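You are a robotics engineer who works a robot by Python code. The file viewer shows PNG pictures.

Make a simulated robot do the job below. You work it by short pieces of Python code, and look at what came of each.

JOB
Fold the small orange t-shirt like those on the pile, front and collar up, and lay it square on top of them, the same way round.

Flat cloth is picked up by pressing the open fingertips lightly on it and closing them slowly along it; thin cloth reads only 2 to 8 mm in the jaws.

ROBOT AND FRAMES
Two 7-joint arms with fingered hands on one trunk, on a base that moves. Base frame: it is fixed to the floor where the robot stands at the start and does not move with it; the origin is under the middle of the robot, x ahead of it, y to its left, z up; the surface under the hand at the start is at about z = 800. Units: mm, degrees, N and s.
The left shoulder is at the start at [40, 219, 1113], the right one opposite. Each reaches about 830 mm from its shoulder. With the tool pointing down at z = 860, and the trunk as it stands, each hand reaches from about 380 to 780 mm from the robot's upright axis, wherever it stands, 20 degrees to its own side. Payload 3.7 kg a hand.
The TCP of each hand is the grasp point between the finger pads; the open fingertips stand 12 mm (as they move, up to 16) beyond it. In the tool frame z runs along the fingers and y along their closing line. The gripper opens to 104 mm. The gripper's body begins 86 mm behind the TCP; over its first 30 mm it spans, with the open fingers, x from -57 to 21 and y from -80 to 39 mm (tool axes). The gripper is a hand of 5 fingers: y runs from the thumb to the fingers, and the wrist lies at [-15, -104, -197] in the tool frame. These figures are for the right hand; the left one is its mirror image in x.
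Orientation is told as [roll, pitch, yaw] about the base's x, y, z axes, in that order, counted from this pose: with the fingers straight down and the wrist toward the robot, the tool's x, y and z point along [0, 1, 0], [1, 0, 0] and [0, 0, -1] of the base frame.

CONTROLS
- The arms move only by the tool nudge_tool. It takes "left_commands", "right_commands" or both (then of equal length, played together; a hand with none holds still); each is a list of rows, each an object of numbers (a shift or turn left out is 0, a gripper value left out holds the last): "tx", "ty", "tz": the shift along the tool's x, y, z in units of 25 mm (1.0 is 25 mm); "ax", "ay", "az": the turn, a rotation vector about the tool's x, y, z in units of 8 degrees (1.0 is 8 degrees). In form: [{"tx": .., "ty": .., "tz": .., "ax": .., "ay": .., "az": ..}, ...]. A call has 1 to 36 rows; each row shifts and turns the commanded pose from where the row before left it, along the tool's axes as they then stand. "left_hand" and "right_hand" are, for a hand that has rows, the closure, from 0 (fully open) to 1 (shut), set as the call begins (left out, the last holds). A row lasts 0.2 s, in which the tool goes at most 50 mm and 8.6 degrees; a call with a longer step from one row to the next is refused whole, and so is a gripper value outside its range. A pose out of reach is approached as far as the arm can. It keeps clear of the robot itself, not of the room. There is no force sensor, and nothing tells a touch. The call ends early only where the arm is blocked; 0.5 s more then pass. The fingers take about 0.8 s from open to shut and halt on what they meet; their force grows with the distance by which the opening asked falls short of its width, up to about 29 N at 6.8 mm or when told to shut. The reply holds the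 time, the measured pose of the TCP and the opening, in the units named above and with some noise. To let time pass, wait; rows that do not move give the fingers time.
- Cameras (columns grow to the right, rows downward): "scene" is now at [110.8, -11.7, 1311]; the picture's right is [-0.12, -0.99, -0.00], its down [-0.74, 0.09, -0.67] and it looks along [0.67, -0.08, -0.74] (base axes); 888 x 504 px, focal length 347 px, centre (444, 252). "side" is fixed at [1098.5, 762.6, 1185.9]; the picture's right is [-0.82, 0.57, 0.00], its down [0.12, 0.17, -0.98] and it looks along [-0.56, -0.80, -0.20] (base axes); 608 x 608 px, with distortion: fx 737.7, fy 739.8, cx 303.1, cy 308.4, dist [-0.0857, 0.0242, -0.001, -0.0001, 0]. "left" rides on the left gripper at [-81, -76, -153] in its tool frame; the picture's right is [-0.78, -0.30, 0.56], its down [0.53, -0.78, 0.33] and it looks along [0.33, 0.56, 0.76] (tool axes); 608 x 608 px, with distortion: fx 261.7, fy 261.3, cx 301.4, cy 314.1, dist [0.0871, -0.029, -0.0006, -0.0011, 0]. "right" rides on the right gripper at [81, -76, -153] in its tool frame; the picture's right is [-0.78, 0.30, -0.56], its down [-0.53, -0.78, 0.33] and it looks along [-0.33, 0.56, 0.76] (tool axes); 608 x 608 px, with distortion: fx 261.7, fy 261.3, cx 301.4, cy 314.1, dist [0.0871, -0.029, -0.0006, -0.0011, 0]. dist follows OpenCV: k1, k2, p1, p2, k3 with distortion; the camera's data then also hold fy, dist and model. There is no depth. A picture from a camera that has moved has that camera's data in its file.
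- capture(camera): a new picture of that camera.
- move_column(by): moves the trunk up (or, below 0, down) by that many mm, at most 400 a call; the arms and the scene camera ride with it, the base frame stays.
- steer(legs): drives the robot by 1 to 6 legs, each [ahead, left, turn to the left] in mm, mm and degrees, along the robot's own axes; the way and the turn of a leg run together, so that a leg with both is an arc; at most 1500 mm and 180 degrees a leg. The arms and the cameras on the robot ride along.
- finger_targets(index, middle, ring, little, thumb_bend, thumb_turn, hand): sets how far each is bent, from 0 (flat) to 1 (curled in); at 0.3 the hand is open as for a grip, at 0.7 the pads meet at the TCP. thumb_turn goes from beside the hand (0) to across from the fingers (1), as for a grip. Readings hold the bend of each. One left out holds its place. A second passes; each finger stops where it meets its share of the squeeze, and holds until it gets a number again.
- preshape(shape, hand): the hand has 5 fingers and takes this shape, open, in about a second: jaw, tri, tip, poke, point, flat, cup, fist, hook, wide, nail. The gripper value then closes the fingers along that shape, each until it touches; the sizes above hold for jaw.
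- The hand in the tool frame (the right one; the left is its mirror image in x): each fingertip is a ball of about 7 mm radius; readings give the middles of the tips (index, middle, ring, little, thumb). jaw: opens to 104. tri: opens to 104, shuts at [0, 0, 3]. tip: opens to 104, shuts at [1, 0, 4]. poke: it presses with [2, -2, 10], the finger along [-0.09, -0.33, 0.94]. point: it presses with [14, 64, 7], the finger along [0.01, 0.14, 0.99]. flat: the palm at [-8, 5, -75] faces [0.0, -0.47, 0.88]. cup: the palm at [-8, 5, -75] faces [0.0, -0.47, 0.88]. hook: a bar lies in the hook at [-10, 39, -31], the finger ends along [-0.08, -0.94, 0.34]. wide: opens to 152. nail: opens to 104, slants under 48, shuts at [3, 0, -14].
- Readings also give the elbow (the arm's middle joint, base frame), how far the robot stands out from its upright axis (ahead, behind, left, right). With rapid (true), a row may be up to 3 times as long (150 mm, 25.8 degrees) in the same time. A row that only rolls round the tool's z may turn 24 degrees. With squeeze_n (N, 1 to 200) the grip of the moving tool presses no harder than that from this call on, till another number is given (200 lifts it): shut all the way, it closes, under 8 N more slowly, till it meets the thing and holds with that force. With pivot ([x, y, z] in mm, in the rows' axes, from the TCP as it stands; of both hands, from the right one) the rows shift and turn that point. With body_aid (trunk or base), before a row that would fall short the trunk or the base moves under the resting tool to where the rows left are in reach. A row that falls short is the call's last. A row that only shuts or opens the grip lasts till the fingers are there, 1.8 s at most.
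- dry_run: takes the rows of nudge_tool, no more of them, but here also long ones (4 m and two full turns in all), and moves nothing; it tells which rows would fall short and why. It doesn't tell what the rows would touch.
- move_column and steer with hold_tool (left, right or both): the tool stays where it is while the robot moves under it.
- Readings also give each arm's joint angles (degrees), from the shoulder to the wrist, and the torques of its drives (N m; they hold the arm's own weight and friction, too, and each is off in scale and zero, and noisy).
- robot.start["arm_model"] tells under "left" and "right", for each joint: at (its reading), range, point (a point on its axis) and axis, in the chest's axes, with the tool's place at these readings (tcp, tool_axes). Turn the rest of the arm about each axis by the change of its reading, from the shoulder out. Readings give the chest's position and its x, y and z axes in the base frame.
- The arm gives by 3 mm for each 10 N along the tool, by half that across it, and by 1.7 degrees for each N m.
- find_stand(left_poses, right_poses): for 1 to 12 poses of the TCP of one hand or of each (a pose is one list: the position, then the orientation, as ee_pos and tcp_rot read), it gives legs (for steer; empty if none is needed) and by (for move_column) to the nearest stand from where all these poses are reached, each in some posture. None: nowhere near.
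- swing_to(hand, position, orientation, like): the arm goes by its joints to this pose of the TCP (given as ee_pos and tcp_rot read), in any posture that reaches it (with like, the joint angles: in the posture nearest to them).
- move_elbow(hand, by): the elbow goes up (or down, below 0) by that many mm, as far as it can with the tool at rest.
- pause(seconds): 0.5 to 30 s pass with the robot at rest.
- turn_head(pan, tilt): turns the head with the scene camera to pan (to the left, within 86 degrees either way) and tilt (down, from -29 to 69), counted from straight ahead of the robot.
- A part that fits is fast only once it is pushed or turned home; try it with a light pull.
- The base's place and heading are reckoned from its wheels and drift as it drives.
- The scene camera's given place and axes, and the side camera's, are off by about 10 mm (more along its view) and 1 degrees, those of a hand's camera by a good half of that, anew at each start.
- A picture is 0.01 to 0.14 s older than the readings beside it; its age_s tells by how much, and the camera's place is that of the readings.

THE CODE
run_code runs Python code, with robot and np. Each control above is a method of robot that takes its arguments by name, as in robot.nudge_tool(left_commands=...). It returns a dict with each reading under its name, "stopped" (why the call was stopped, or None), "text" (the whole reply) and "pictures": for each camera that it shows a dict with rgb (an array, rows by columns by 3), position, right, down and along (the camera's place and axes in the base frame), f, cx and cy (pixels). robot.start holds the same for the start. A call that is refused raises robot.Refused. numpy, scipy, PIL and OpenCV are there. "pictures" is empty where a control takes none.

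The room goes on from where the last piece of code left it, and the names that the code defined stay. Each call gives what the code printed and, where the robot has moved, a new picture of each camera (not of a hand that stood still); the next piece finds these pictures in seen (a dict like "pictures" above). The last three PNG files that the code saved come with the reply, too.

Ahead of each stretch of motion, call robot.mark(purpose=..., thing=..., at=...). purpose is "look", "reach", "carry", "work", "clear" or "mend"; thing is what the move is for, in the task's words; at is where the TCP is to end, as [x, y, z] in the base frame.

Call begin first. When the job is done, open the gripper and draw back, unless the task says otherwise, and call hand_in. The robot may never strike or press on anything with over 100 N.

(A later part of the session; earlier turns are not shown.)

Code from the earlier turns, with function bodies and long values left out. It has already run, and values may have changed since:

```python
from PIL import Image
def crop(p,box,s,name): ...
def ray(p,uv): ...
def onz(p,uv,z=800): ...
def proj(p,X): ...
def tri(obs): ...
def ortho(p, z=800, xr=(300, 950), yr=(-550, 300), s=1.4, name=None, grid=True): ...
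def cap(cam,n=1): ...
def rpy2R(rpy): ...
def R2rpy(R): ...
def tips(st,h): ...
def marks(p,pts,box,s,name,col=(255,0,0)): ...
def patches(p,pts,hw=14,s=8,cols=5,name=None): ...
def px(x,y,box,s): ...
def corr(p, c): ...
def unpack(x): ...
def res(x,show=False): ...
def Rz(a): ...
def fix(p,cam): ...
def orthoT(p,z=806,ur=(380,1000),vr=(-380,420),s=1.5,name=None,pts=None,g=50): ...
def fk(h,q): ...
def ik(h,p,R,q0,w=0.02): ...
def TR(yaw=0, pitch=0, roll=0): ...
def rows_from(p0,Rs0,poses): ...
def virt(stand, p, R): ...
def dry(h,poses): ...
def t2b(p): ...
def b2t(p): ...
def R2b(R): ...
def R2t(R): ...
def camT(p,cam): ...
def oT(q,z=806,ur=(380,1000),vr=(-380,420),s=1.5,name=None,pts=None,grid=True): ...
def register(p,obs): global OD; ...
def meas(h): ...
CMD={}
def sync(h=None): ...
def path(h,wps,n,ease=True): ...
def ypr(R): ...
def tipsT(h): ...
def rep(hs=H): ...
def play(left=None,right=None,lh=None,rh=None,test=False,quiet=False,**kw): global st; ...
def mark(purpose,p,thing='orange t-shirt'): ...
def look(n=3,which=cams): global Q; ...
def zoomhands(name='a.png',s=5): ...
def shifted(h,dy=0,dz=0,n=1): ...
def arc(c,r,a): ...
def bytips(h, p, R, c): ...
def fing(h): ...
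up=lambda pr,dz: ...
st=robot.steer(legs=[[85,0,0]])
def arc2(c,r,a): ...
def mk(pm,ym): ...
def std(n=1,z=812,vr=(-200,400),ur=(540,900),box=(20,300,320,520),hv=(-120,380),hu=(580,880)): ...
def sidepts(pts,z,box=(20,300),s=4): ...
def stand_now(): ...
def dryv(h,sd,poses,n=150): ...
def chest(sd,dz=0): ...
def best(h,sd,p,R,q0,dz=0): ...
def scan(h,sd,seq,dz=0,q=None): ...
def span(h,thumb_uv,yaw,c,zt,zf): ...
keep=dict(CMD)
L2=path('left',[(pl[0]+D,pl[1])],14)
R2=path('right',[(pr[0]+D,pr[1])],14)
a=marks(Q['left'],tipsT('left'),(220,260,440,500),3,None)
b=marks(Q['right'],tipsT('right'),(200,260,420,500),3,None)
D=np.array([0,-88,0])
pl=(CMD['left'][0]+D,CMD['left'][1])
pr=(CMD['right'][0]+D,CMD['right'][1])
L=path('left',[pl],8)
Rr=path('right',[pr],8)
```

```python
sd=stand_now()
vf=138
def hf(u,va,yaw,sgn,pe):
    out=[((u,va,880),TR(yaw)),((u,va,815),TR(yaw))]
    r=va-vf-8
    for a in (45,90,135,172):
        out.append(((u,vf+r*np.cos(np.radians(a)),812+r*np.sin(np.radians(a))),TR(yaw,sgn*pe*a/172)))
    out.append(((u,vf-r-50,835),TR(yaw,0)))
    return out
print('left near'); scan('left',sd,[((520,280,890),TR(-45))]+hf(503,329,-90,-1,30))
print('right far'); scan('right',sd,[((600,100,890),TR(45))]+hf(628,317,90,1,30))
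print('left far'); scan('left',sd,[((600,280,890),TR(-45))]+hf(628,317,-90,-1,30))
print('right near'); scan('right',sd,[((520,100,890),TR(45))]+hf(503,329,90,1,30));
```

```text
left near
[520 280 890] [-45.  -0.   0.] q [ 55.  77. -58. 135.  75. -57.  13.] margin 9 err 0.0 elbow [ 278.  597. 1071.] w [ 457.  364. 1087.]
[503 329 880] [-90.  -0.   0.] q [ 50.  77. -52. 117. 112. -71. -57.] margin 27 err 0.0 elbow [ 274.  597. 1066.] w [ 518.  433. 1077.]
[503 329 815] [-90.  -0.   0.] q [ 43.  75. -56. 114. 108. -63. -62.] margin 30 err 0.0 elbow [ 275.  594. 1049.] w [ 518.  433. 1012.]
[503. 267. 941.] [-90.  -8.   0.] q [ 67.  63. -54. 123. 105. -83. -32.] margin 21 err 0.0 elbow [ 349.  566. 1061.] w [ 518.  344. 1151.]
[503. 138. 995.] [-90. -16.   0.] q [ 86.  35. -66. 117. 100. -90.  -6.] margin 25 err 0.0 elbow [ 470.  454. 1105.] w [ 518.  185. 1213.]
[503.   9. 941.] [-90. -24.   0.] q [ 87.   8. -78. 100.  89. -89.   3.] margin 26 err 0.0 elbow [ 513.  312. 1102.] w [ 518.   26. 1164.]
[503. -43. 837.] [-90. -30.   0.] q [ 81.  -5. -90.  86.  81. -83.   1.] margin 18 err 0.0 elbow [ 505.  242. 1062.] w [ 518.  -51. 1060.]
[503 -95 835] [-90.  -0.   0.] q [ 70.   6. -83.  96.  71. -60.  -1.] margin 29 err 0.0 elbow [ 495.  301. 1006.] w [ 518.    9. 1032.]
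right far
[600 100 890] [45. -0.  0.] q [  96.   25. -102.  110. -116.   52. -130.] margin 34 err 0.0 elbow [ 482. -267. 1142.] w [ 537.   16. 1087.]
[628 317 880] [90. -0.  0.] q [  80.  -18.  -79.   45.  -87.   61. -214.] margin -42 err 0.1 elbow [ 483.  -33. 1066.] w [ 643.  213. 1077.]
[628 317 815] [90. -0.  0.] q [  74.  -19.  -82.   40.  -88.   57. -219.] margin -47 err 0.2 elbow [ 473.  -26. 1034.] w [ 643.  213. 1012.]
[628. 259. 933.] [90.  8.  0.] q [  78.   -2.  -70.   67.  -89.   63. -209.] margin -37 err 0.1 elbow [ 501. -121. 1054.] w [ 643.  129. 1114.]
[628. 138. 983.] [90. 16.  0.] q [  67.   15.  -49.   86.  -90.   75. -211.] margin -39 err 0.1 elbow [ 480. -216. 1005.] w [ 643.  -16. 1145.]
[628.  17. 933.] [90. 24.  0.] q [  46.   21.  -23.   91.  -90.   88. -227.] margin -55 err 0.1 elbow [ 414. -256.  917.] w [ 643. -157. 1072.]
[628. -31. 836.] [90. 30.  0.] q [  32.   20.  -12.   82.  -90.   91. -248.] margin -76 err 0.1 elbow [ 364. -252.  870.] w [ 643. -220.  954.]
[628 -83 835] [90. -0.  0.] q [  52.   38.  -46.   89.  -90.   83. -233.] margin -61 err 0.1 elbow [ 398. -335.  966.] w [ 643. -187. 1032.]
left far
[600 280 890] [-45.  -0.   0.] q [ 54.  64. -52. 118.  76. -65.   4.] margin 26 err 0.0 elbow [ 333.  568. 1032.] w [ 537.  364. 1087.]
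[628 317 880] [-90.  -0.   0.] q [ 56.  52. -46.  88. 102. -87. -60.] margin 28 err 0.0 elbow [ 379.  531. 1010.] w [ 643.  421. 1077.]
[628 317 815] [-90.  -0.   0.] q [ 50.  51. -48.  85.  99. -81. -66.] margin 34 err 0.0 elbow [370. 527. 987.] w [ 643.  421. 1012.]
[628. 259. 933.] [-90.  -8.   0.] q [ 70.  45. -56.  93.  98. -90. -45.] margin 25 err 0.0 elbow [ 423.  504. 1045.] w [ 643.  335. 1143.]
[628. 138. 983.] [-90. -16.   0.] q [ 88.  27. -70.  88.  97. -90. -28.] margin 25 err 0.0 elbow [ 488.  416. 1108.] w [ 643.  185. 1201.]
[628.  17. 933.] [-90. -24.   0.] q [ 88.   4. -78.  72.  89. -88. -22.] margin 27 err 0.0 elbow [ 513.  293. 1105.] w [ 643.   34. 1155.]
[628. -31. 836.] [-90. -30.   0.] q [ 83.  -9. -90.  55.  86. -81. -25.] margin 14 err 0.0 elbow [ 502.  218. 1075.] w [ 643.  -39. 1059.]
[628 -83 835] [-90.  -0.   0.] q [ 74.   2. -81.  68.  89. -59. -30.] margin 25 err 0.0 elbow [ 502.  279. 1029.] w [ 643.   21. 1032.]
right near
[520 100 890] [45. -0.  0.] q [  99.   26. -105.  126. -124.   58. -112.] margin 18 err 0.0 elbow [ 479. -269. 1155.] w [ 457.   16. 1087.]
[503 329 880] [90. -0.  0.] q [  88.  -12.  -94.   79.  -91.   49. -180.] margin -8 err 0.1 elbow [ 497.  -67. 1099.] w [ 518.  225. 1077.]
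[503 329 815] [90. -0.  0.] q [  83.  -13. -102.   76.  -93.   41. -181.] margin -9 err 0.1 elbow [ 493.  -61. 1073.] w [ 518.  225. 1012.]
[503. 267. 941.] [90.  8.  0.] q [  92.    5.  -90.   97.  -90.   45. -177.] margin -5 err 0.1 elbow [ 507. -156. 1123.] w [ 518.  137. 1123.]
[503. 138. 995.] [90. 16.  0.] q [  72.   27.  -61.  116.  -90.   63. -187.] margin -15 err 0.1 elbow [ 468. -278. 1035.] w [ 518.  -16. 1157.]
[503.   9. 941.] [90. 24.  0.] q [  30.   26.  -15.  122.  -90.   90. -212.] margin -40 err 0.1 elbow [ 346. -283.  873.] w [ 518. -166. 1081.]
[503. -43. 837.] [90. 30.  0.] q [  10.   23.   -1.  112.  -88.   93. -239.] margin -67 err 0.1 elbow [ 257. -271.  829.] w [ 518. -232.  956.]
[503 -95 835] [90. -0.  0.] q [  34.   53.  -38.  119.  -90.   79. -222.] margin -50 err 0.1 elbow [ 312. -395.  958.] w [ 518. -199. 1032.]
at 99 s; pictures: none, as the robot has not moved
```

```python
q0=np.array([80,20,-80,100,85,-60,0.])
print('right near, other wrist'); scan('right',sd,[((505,190,965),TR(80))]+hf(503,329,90,1,30),q=q0)
mark('reach',(628,317,815))
L=path('left',[((600,285,905),TR(-45)),((628,317,872),TR(-90))],16); Rr=path('right',[((535,15,965),TR(15))],16)
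if play(L,Rr,test=True): play(L,Rr,lh=0.8,rh=0.8)
```

```text
right near, other wrist
[505 190 965] [80. -0.  0.] q [ 88.  13. -78. 108.  82. -65.  15.] margin 36 err 0.0 elbow [ 502. -203. 1105.] w [ 502.   85. 1162.]
[503 329 880] [90. -0.  0.] q [ 83. -11. -90.  79.  84. -53.  -1.] margin 12 err 0.0 elbow [ 496.  -68. 1078.] w [ 518.  225. 1077.]
[503 329 815] [90. -0.  0.] q [ 73. -12. -90.  76.  75. -52.  -4.] margin 11 err 0.0 elbow [ 484.  -67. 1023.] w [ 518.  225. 1012.]
[503. 267. 941.] [90.  8.  0.] q [ 81.   4. -79.  97.  81. -57.   1.] margin 27 err 0.0 elbow [ 504. -151. 1067.] w [ 518.  137. 1123.]
[503. 138. 995.] [90. 16.  0.] q [ 78.  29. -67. 116.  93. -57.  -7.] margin 28 err 0.0 elbow [ 468. -288. 1060.] w [ 518.  -16. 1157.]
[503.   9. 941.] [90. 24.  0.] q [ 57.  56. -57. 122. 112. -52. -39.] margin 22 err 0.0 elbow [ 353. -400. 1017.] w [ 518. -166. 1080.]
[503. -43. 837.] [90. 30.  0.] q [ 34.  61. -52. 112. 125. -50. -74.] margin 32 err 0.0 elbow [ 291. -416.  980.] w [ 518. -232.  956.]
[503 -95 835] [90. -0.  0.] q [ 49.  61. -57. 120.  96. -67. -42.] margin 24 err 0.0 elbow [ 321. -416. 1011.] w [ 518. -199. 1032.]
every row is in reach
left at [628.1 316.5 871.1] ypr [-89.7   0.3  -0. ] err [ 0.1 -0.5 -0.9] gap 20.1 bend [0.62, 0.62, 0.62, 0.62, 0.62, 1.0] 
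   tipz [866.7 866.9 869.8 883.7 868.1] tips [[-5.4, 18.3, 4.5], [10.7, 16.9, 4.3], [28.4, 18.0, 1.4], [43.2, 20.7, -12.5], [-0.7, -17.7, 2.9]] 
   tq [14.59, 5.7, 7.8, 1.41, 0.73, 0.36, 0.01] q [62.6, 56.5, -58.5, 89.8, 107.5, -79.3, -61.6]
right at [534.   14.  964.3] ypr [15.  -0.  -0.1] err [-1.  -1.  -0.7] gap 20.7 bend [0.62, 0.62, 0.62, 0.62, 0.62, 1.0] 
   tipz [960.1 960.6 964.3 976.4 961.8] tips [[5.9, 16.5, 4.2], [-10.3, 17.1, 3.7], [-26.9, 18.0, 0.0], [-44.0, 19.7, -12.0], [0.5, -18.3, 2.5]] 
   tq [10.88, 0.84, 5.57, -1.31, -0.96, -0.06, -0.02] q [108.9, 36.0, -97.2, 134.7, -113.7, 78.5, -92.4]
at 105 s; pictures: scene, right, left, side
```

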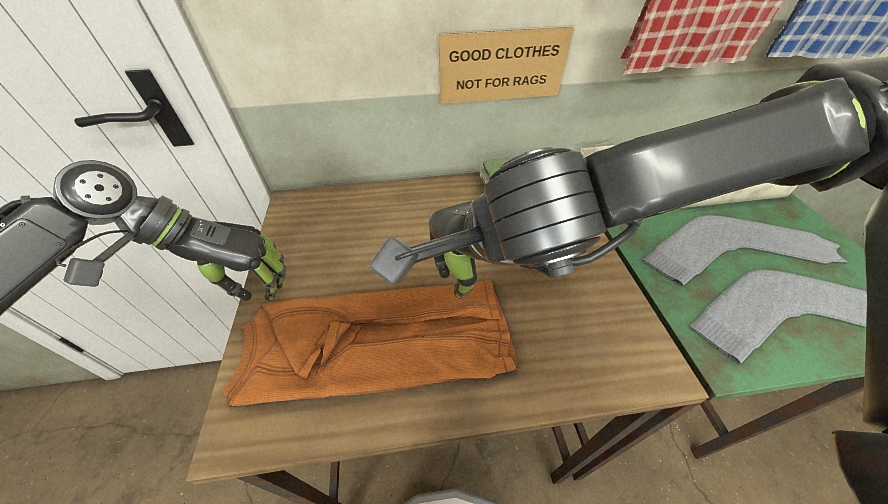

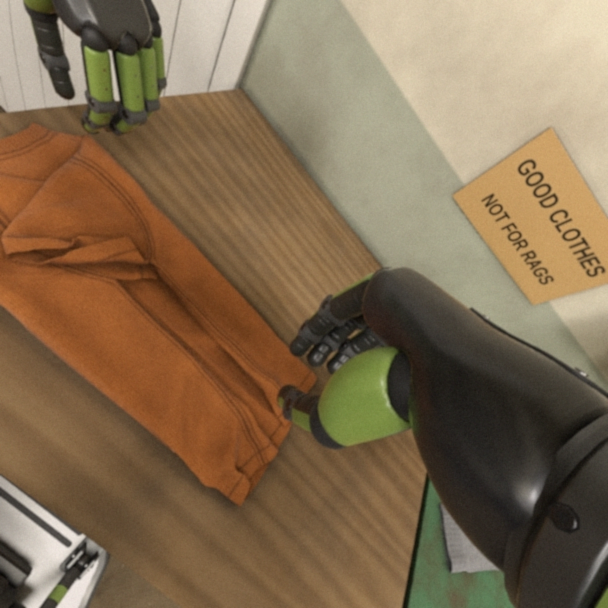

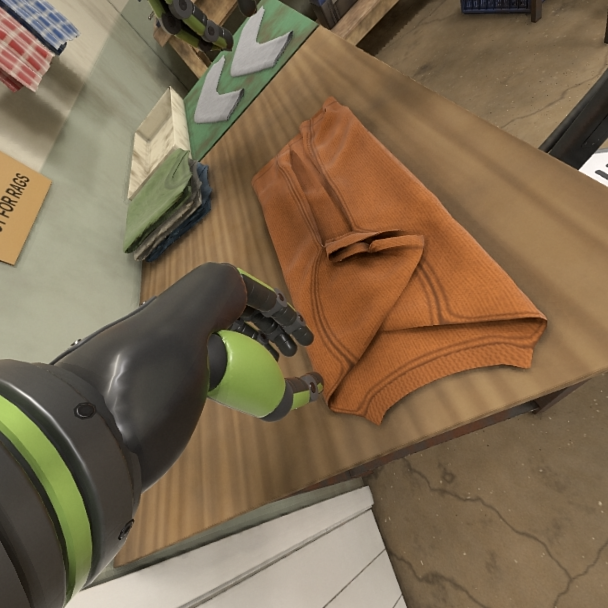

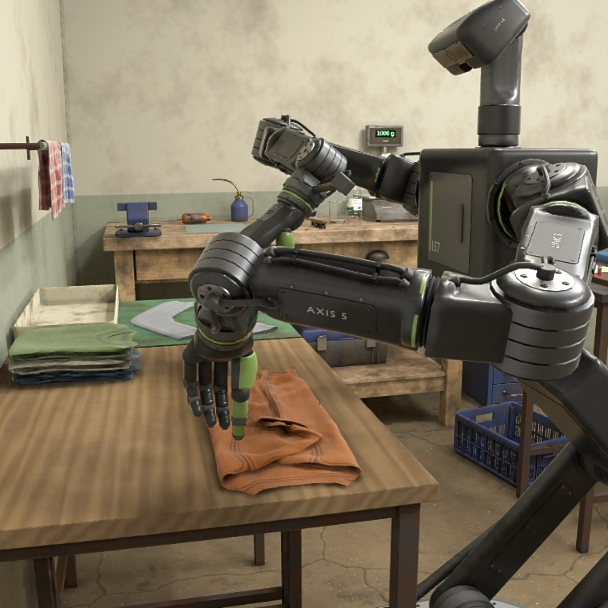

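```python
look(2)
oT(Q['scene'],z=810,ur=(440,690),vr=(-110,400),s=2.6,name='a.png')
a=oT(Q['left'],z=808,ur=(450,680),vr=(230,400),s=4,pts=tipsT('left'));b=oT(Q['left'],z=820,ur=(450,680),vr=(230,400),s=4,pts=tipsT('left'))
Image.fromarray(np.hstack([a,b])).save('b.png')
qa=np.array(st['right_joint angles']); qb=np.array([88,13,-78,108,82,-65,15.]); c0,M=chest(sd)
for t in np.linspace(0,1,9):
    p,R,pts=fk('right',qa+(qb-qa)*t); print((M@p+c0).round(),(M@(p+R@[81,-76,-153])+c0).round())
```

```text
[528.  13. 966.] [ 434.   72. 1119.]
[437.  94. 968.] [ 443.   95. 1157.]
[ 378.  167. 1034.] [ 482.  105. 1180.]
[ 384.  221. 1124.] [ 525.  103. 1167.]
[ 450.  252. 1184.] [ 544.   99. 1127.]
[ 535.  260. 1181.] [ 525.   97. 1084.]
[ 589.  250. 1116.] [ 480.  103. 1067.]
[ 578.  227. 1030.] [ 436.  115. 1084.]
[507. 193. 970.] [ 412.  130. 1121.]
at 105 s; pictures: a.png, b.png
```

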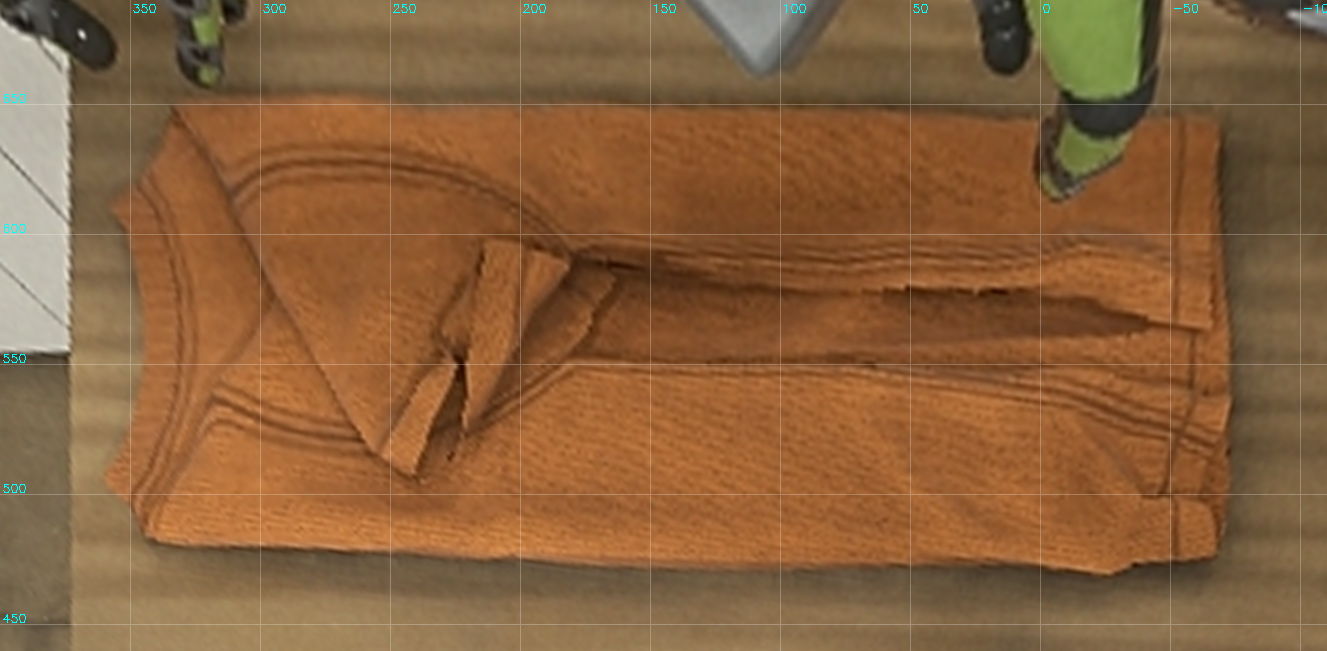

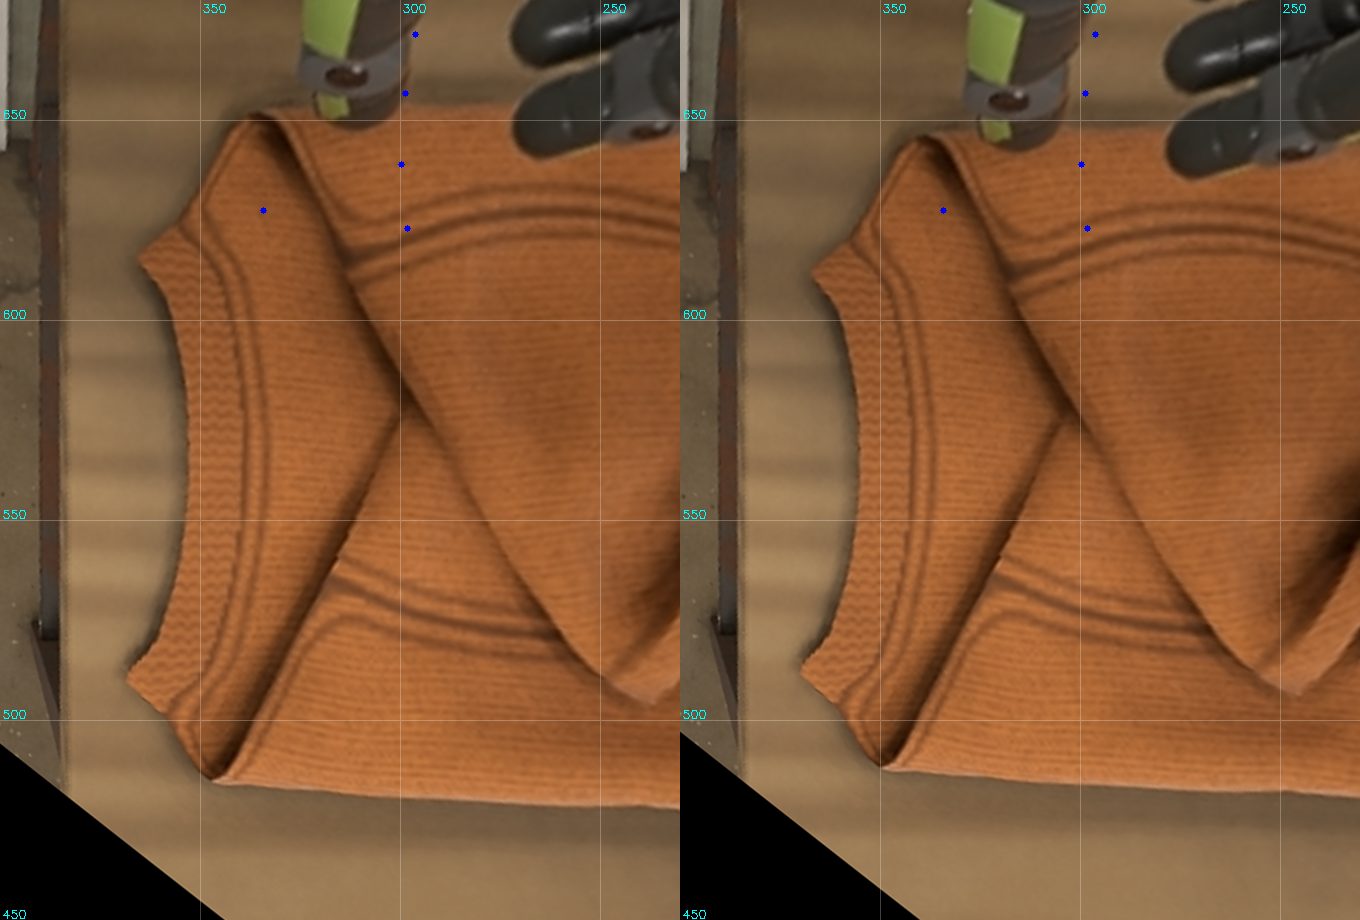

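```python
mark('reach',(503,325,812))
p=(505,190,965);R=TR(80)
try:
    st=robot.swing_to(hand='right',position=[float(a) for a in t2b(p)],orientation=[float(a) for a in R2rpy(R2b(R))],like=[float(a) for a in qb])
    CMD['right']=(np.array(p,float),R); print(st['stopped']); rep()
    L=path('left',[((628,324,850),TR(-90))],10); Rr=path('right',[((503,280,905),TR(88)),((503,322,850),TR(90))],10)
    if play(L,Rr,test=True): play(L,Rr)
    look(1)
    a=oT(Q['left'],z=808,ur=(450,680),vr=(230,400),s=4,pts=tipsT('left'));b=oT(Q['right'],z=806,ur=(450,680),vr=(230,400),s=4,pts=tipsT('right'))
    Image.fromarray(np.hstack([a,b])).save('a.png')
    marks(Q['side'],np.vstack([tipsT('left'),tipsT('right')]),(200,380,400,520),6,'b.png')
except robot.Refused as e: print('refused',e)
```

```text
None
left at [628.2 316.7 871.1] ypr [-90.1   0.3   0. ] err [ 0.2 -0.3 -0.9] gap 20.1 bend [0.62, 0.62, 0.62, 0.62, 0.62, 1.0] 
   tipz [866.7 866.9 869.8 883.7 868.1] tips [[-5.4, 18.3, 4.5], [10.7, 16.9, 4.3], [28.4, 18.0, 1.4], [43.2, 20.7, -12.5], [-0.7, -17.7, 2.9]] 
   tq [14.22, 5.04, 7.85, 1.28, 0.73, 0.35, 0.0] q [63.8, 56.6, -60.0, 89.7, 108.3, -79.0, -62.1]
right at [505.  189.7 964.8] ypr [80.  -0.2  0.1] err [ 0.  -0.3 -0.2] gap 20.7 bend [0.62, 0.62, 0.62, 0.62, 0.62, 1.0] 
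   tipz [960.6 961.  964.7 976.7 962.4] tips [[5.9, 16.5, 4.2], [-10.3, 17.1, 3.7], [-26.9, 18.0, 0.0], [-44.0, 19.7, -12.0], [0.5, -18.3, 2.5]] 
   tq [13.36, 1.2, 6.18, -0.05, -0.24, 0.61, -0.04] q [87.5, 13.2, -77.7, 109.4, 81.7, -66.3, 16.4]
every row is in reach
left at [627.9 324.  849.5] ypr [-90.2   0.3   0. ] err [-0.1 -0.  -0.5] gap 20.1 bend [0.62, 0.62, 0.62, 0.62, 0.62, 1.0] 
   tipz [845.1 845.3 848.2 862.1 846.5] tips [[-5.4, 18.3, 4.5], [10.7, 16.9, 4.3], [28.4, 18.0, 1.4], [43.2, 20.7, -12.5], [-0.7, -17.7, 2.9]] 
   tq [14.59, 5.39, 7.82, 1.46, 0.75, 0.33, 0.02] q [61.5, 56.8, -60.2, 88.5, 107.8, -77.6, -64.6]
right at [502.5 322.1 849.6] ypr [89.9 -0.3  0.2] err [-0.5  0.1 -0.4] gap 20.7 bend [0.62, 0.62, 0.62, 0.62, 0.62, 1.0] 
   tipz [845.3 845.8 849.4 861.3 847.2] tips [[5.9, 16.5, 4.2], [-10.3, 17.1, 3.7], [-26.9, 18.0, 0.0], [-44.0, 19.7, -12.0], [0.5, -18.3, 2.5]] 
   tq [12.65, -0.1, 6.37, 1.18, -0.21, 0.79, -0.01] q [78.8, -9.6, -89.9, 81.6, 78.5, -53.4, 0.7]
at 112 s; pictures: scene, right, left, side, a.png, b.png
```

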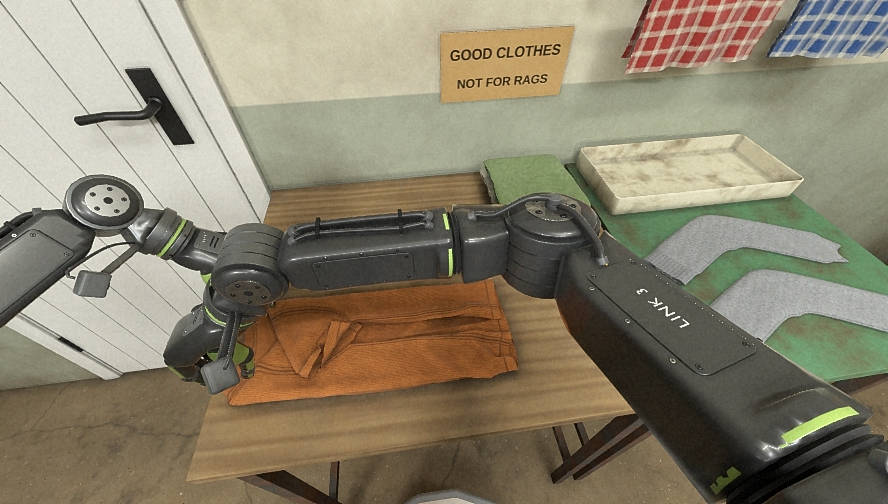

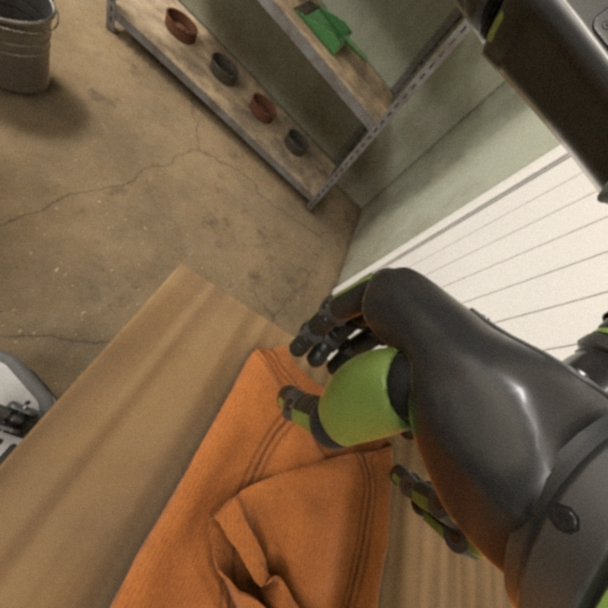

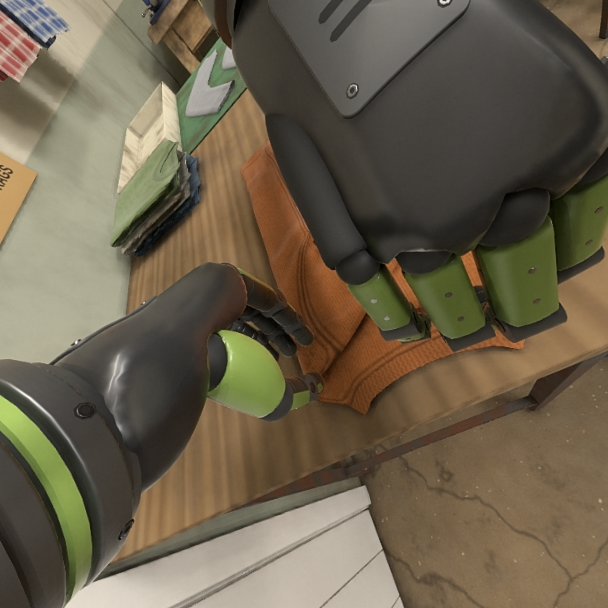

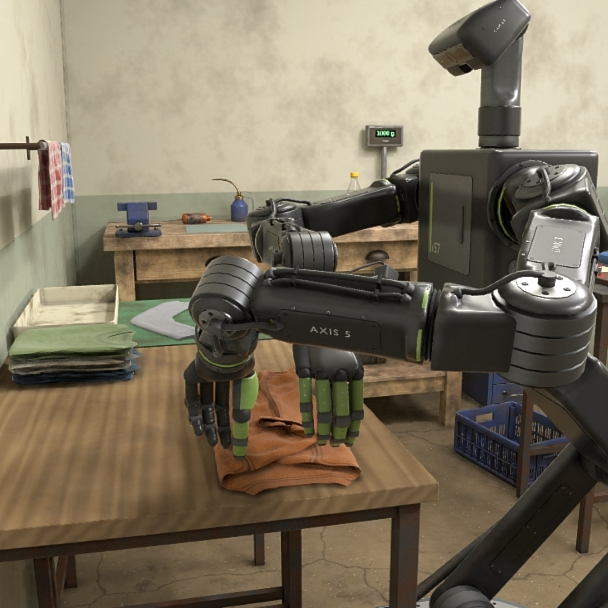

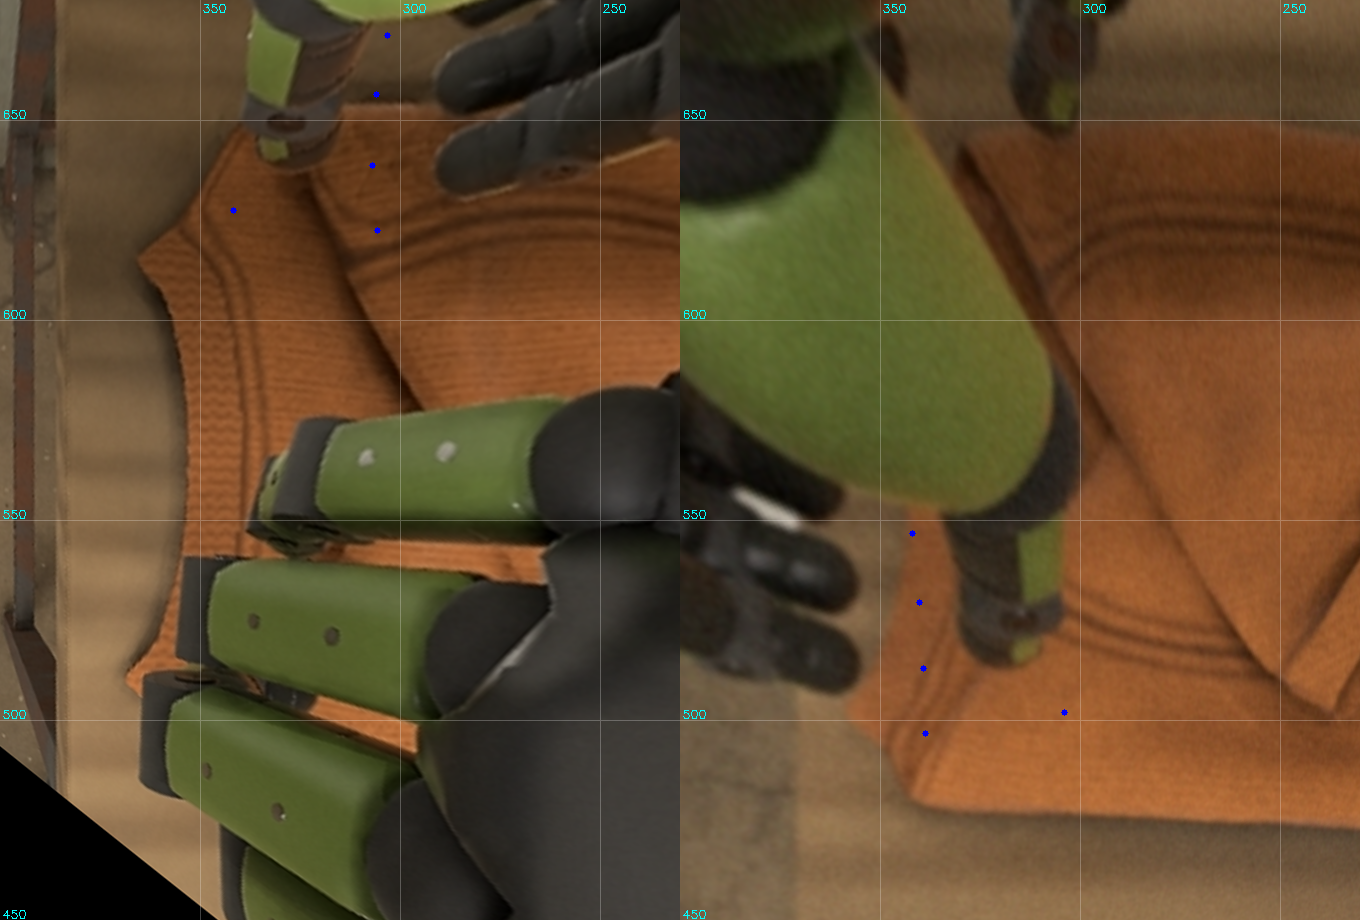

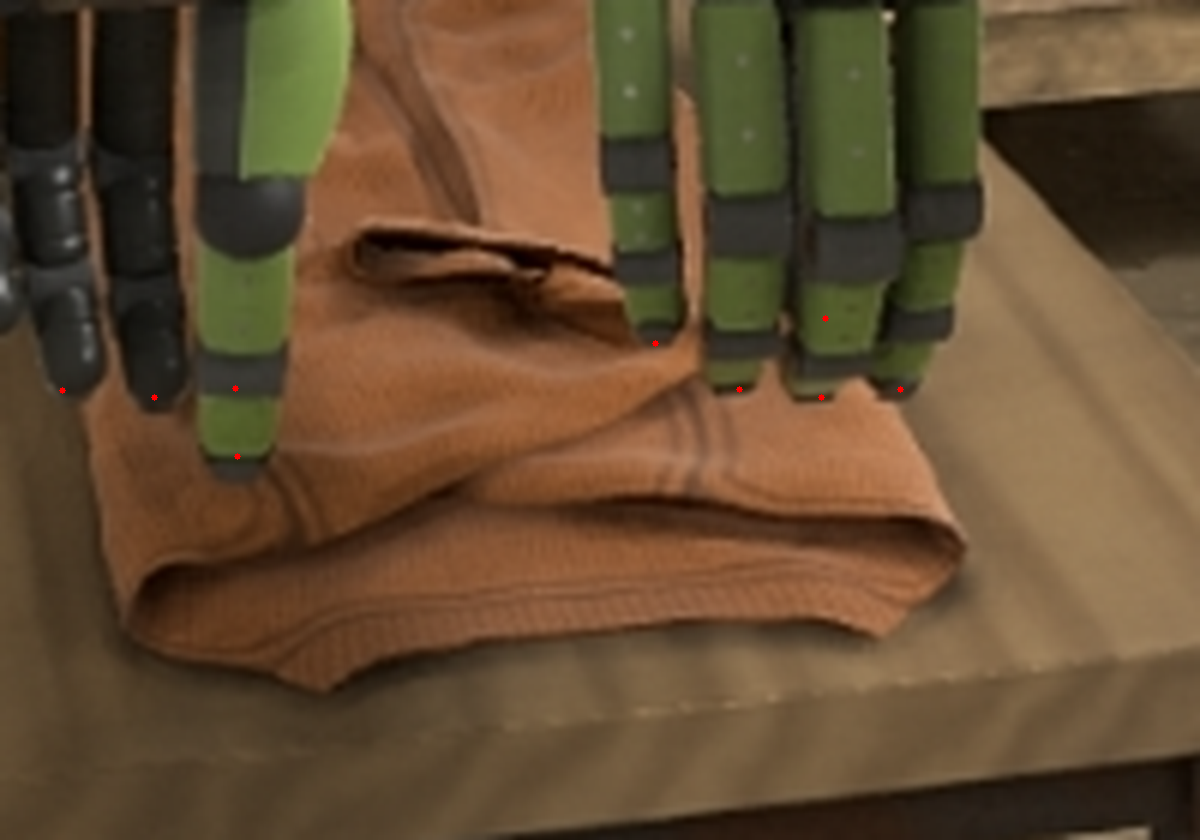

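```python
c=0.8
pl=span('left',(628,342),-90,c,809.5,811.3); pr=span('right',(502,307),90,c,807.5,806)
print(pl[0],ypr(pl[1]),pr[0],ypr(pr[1]))
play(path('left',[pl],5),path('right',[pr],5))
look(1); zoomhands()
marks(Q['side'],np.vstack([tipsT('left'),tipsT('right')]),(200,380,400,520),6,'b.png');
```

```text
[628.   324.88 814.34] [-90.     3.79   0.  ] [502.  324.5 810.7] [90.   -1.65  0.  ]
left at [628.4 324.6 814.7] ypr [-89.9   3.8   0.3] err [ 0.4 -0.3  0.4] gap 20.4 bend [0.62, 0.62, 0.62, 0.62, 0.62, 1.0] 
   tipz [811.7 811.6 814.6 828.8 810.6] tips [[-6.0, 16.7, 4.1], [10.7, 16.9, 4.3], [28.4, 18.0, 1.4], [43.2, 20.7, -12.5], [-0.7, -17.7, 2.9]] 
   tq [12.79, 5.85, 6.9, 1.13, 0.43, 0.25, -0.02] q [56.0, 56.5, -59.3, 85.5, 109.8, -73.7, -70.8]
right at [501.9 324.3 810.4] ypr [89.9 -1.7  0.2] err [-0.1 -0.2 -0.3] gap 20.7 bend [0.62, 0.62, 0.62, 0.62, 0.62, 1.0] 
   tipz [805.7 806.2 809.8 821.7 808.4] tips [[5.9, 16.5, 4.2], [-10.3, 17.1, 3.7], [-26.9, 18.0, 0.0], [-44.0, 19.7, -12.0], [0.5, -18.3, 2.5]] 
   tq [12.56, -1.74, 6.29, 0.88, -0.02, 0.69, -0.04] q [75.1, -11.2, -92.8, 78.1, 76.3, -51.7, -0.9]
at 114 s; pictures: scene, right, left, side, a.png, b.png
```

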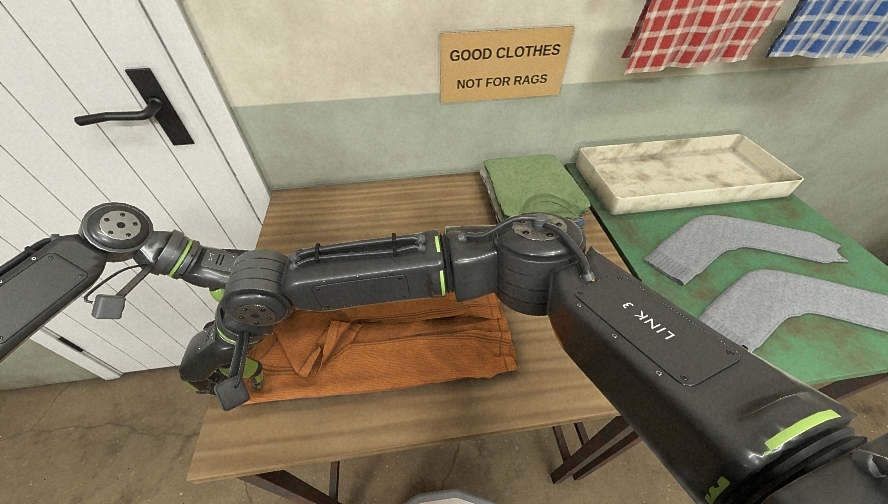

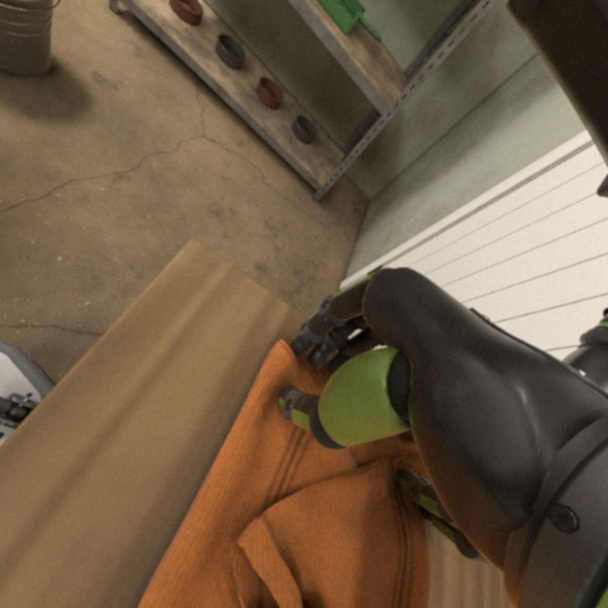

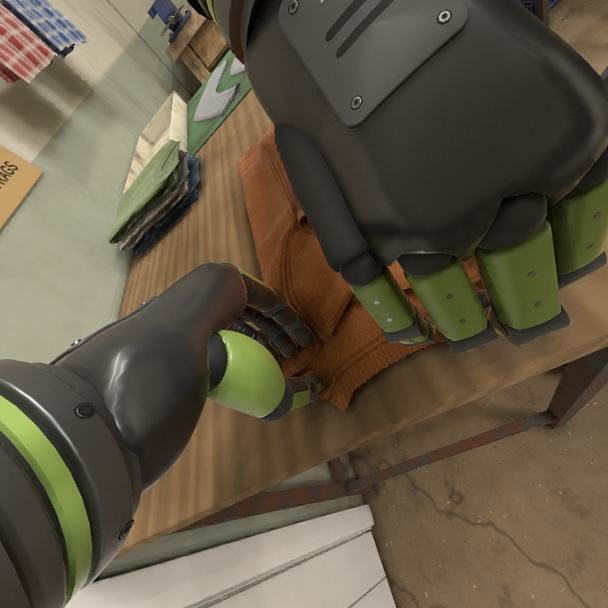

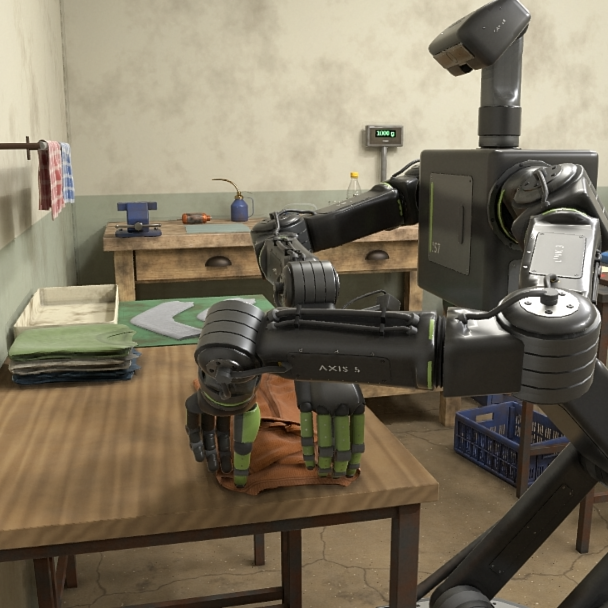

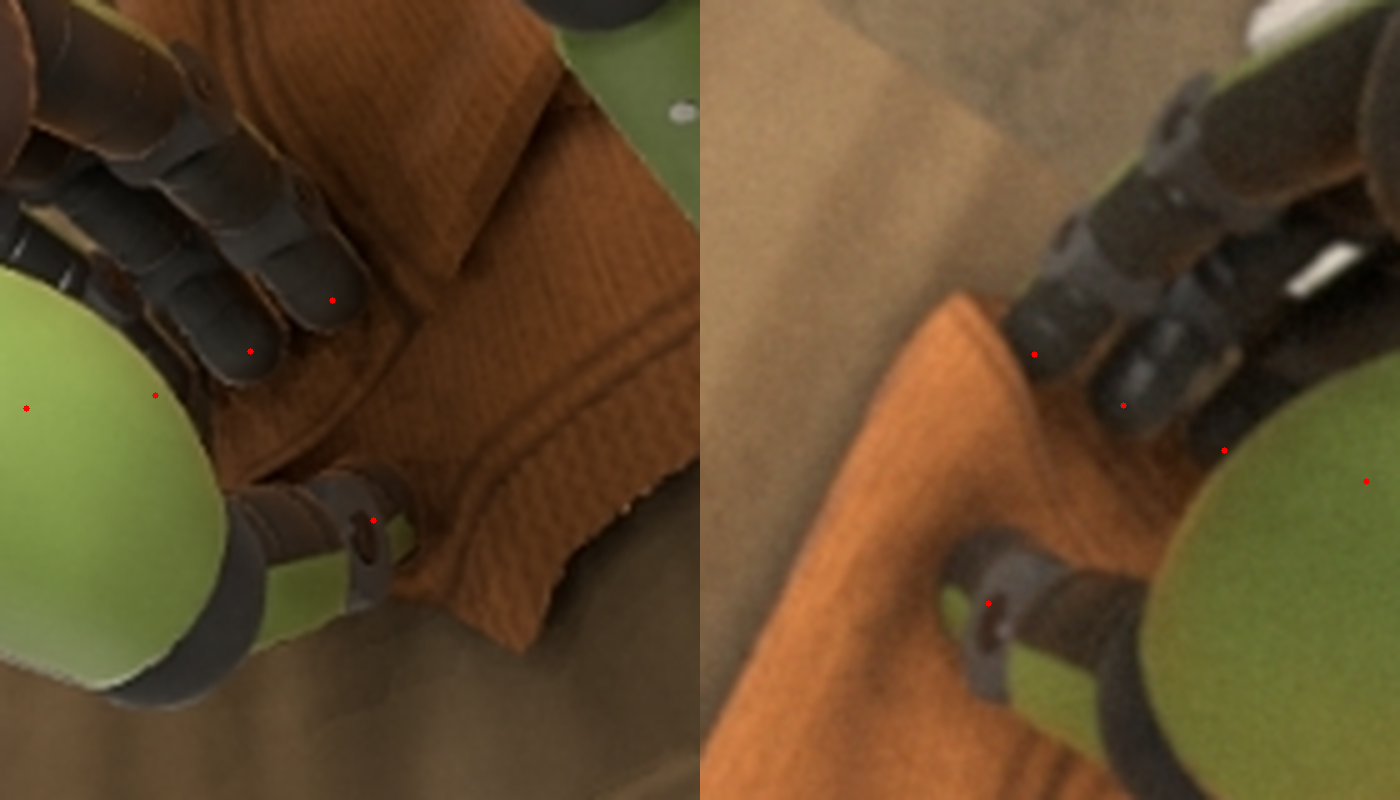

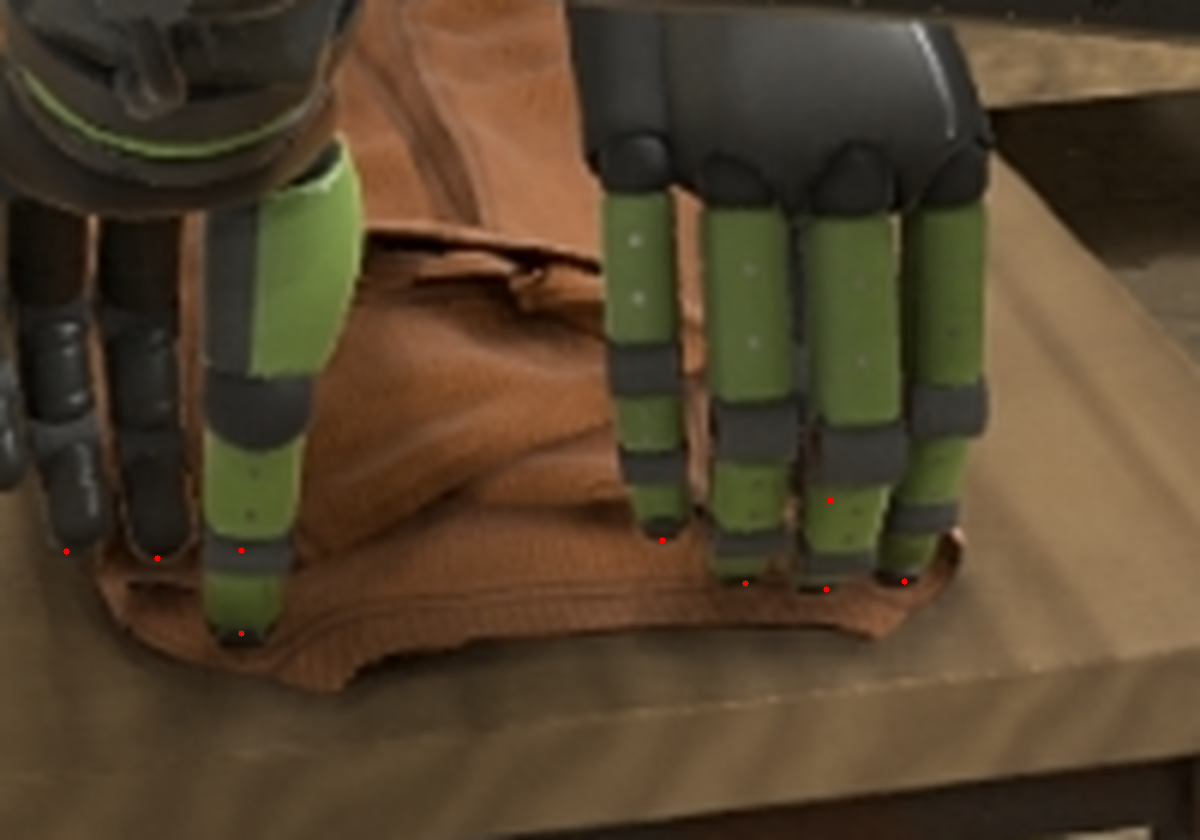

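```python
import inspect
rep()
```

```text
left at [628.4 324.6 814.7] ypr [-89.9   3.8   0.3] err [ 0.4 -0.3  0.4] gap 20.4 bend [0.62, 0.62, 0.62, 0.62, 0.62, 1.0] 
   tipz [811.7 811.6 814.6 828.8 810.6] tips [[-6.0, 16.7, 4.1], [10.7, 16.9, 4.3], [28.4, 18.0, 1.4], [43.2, 20.7, -12.5], [-0.7, -17.7, 2.9]] 
   tq [12.79, 5.85, 6.9, 1.13, 0.43, 0.25, -0.02] q [56.0, 56.5, -59.3, 85.5, 109.8, -73.7, -70.8]
right at [501.9 324.3 810.4] ypr [89.9 -1.7  0.2] err [-0.1 -0.2 -0.3] gap 20.7 bend [0.62, 0.62, 0.62, 0.62, 0.62, 1.0] 
   tipz [805.7 806.2 809.8 821.7 808.4] tips [[5.9, 16.5, 4.2], [-10.3, 17.1, 3.7], [-26.9, 18.0, 0.0], [-44.0, 19.7, -12.0], [0.5, -18.3, 2.5]] 
   tq [12.56, -1.74, 6.29, 0.88, -0.02, 0.69, -0.04] q [75.1, -11.2, -92.8, 78.1, 76.3, -51.7, -0.9]
at 114 s; pictures: none, as the robot has not moved
```

```python
look(2)
oT(Q['scene'],z=810,ur=(380,1000),vr=(-380,420),s=1.5,name='a.png')
crop(Q['side'],(0,250,400,560),3,'b.png')
zoomhands('c.png')
```

```text
at 114 s; pictures: a.png, b.png, c.png
```

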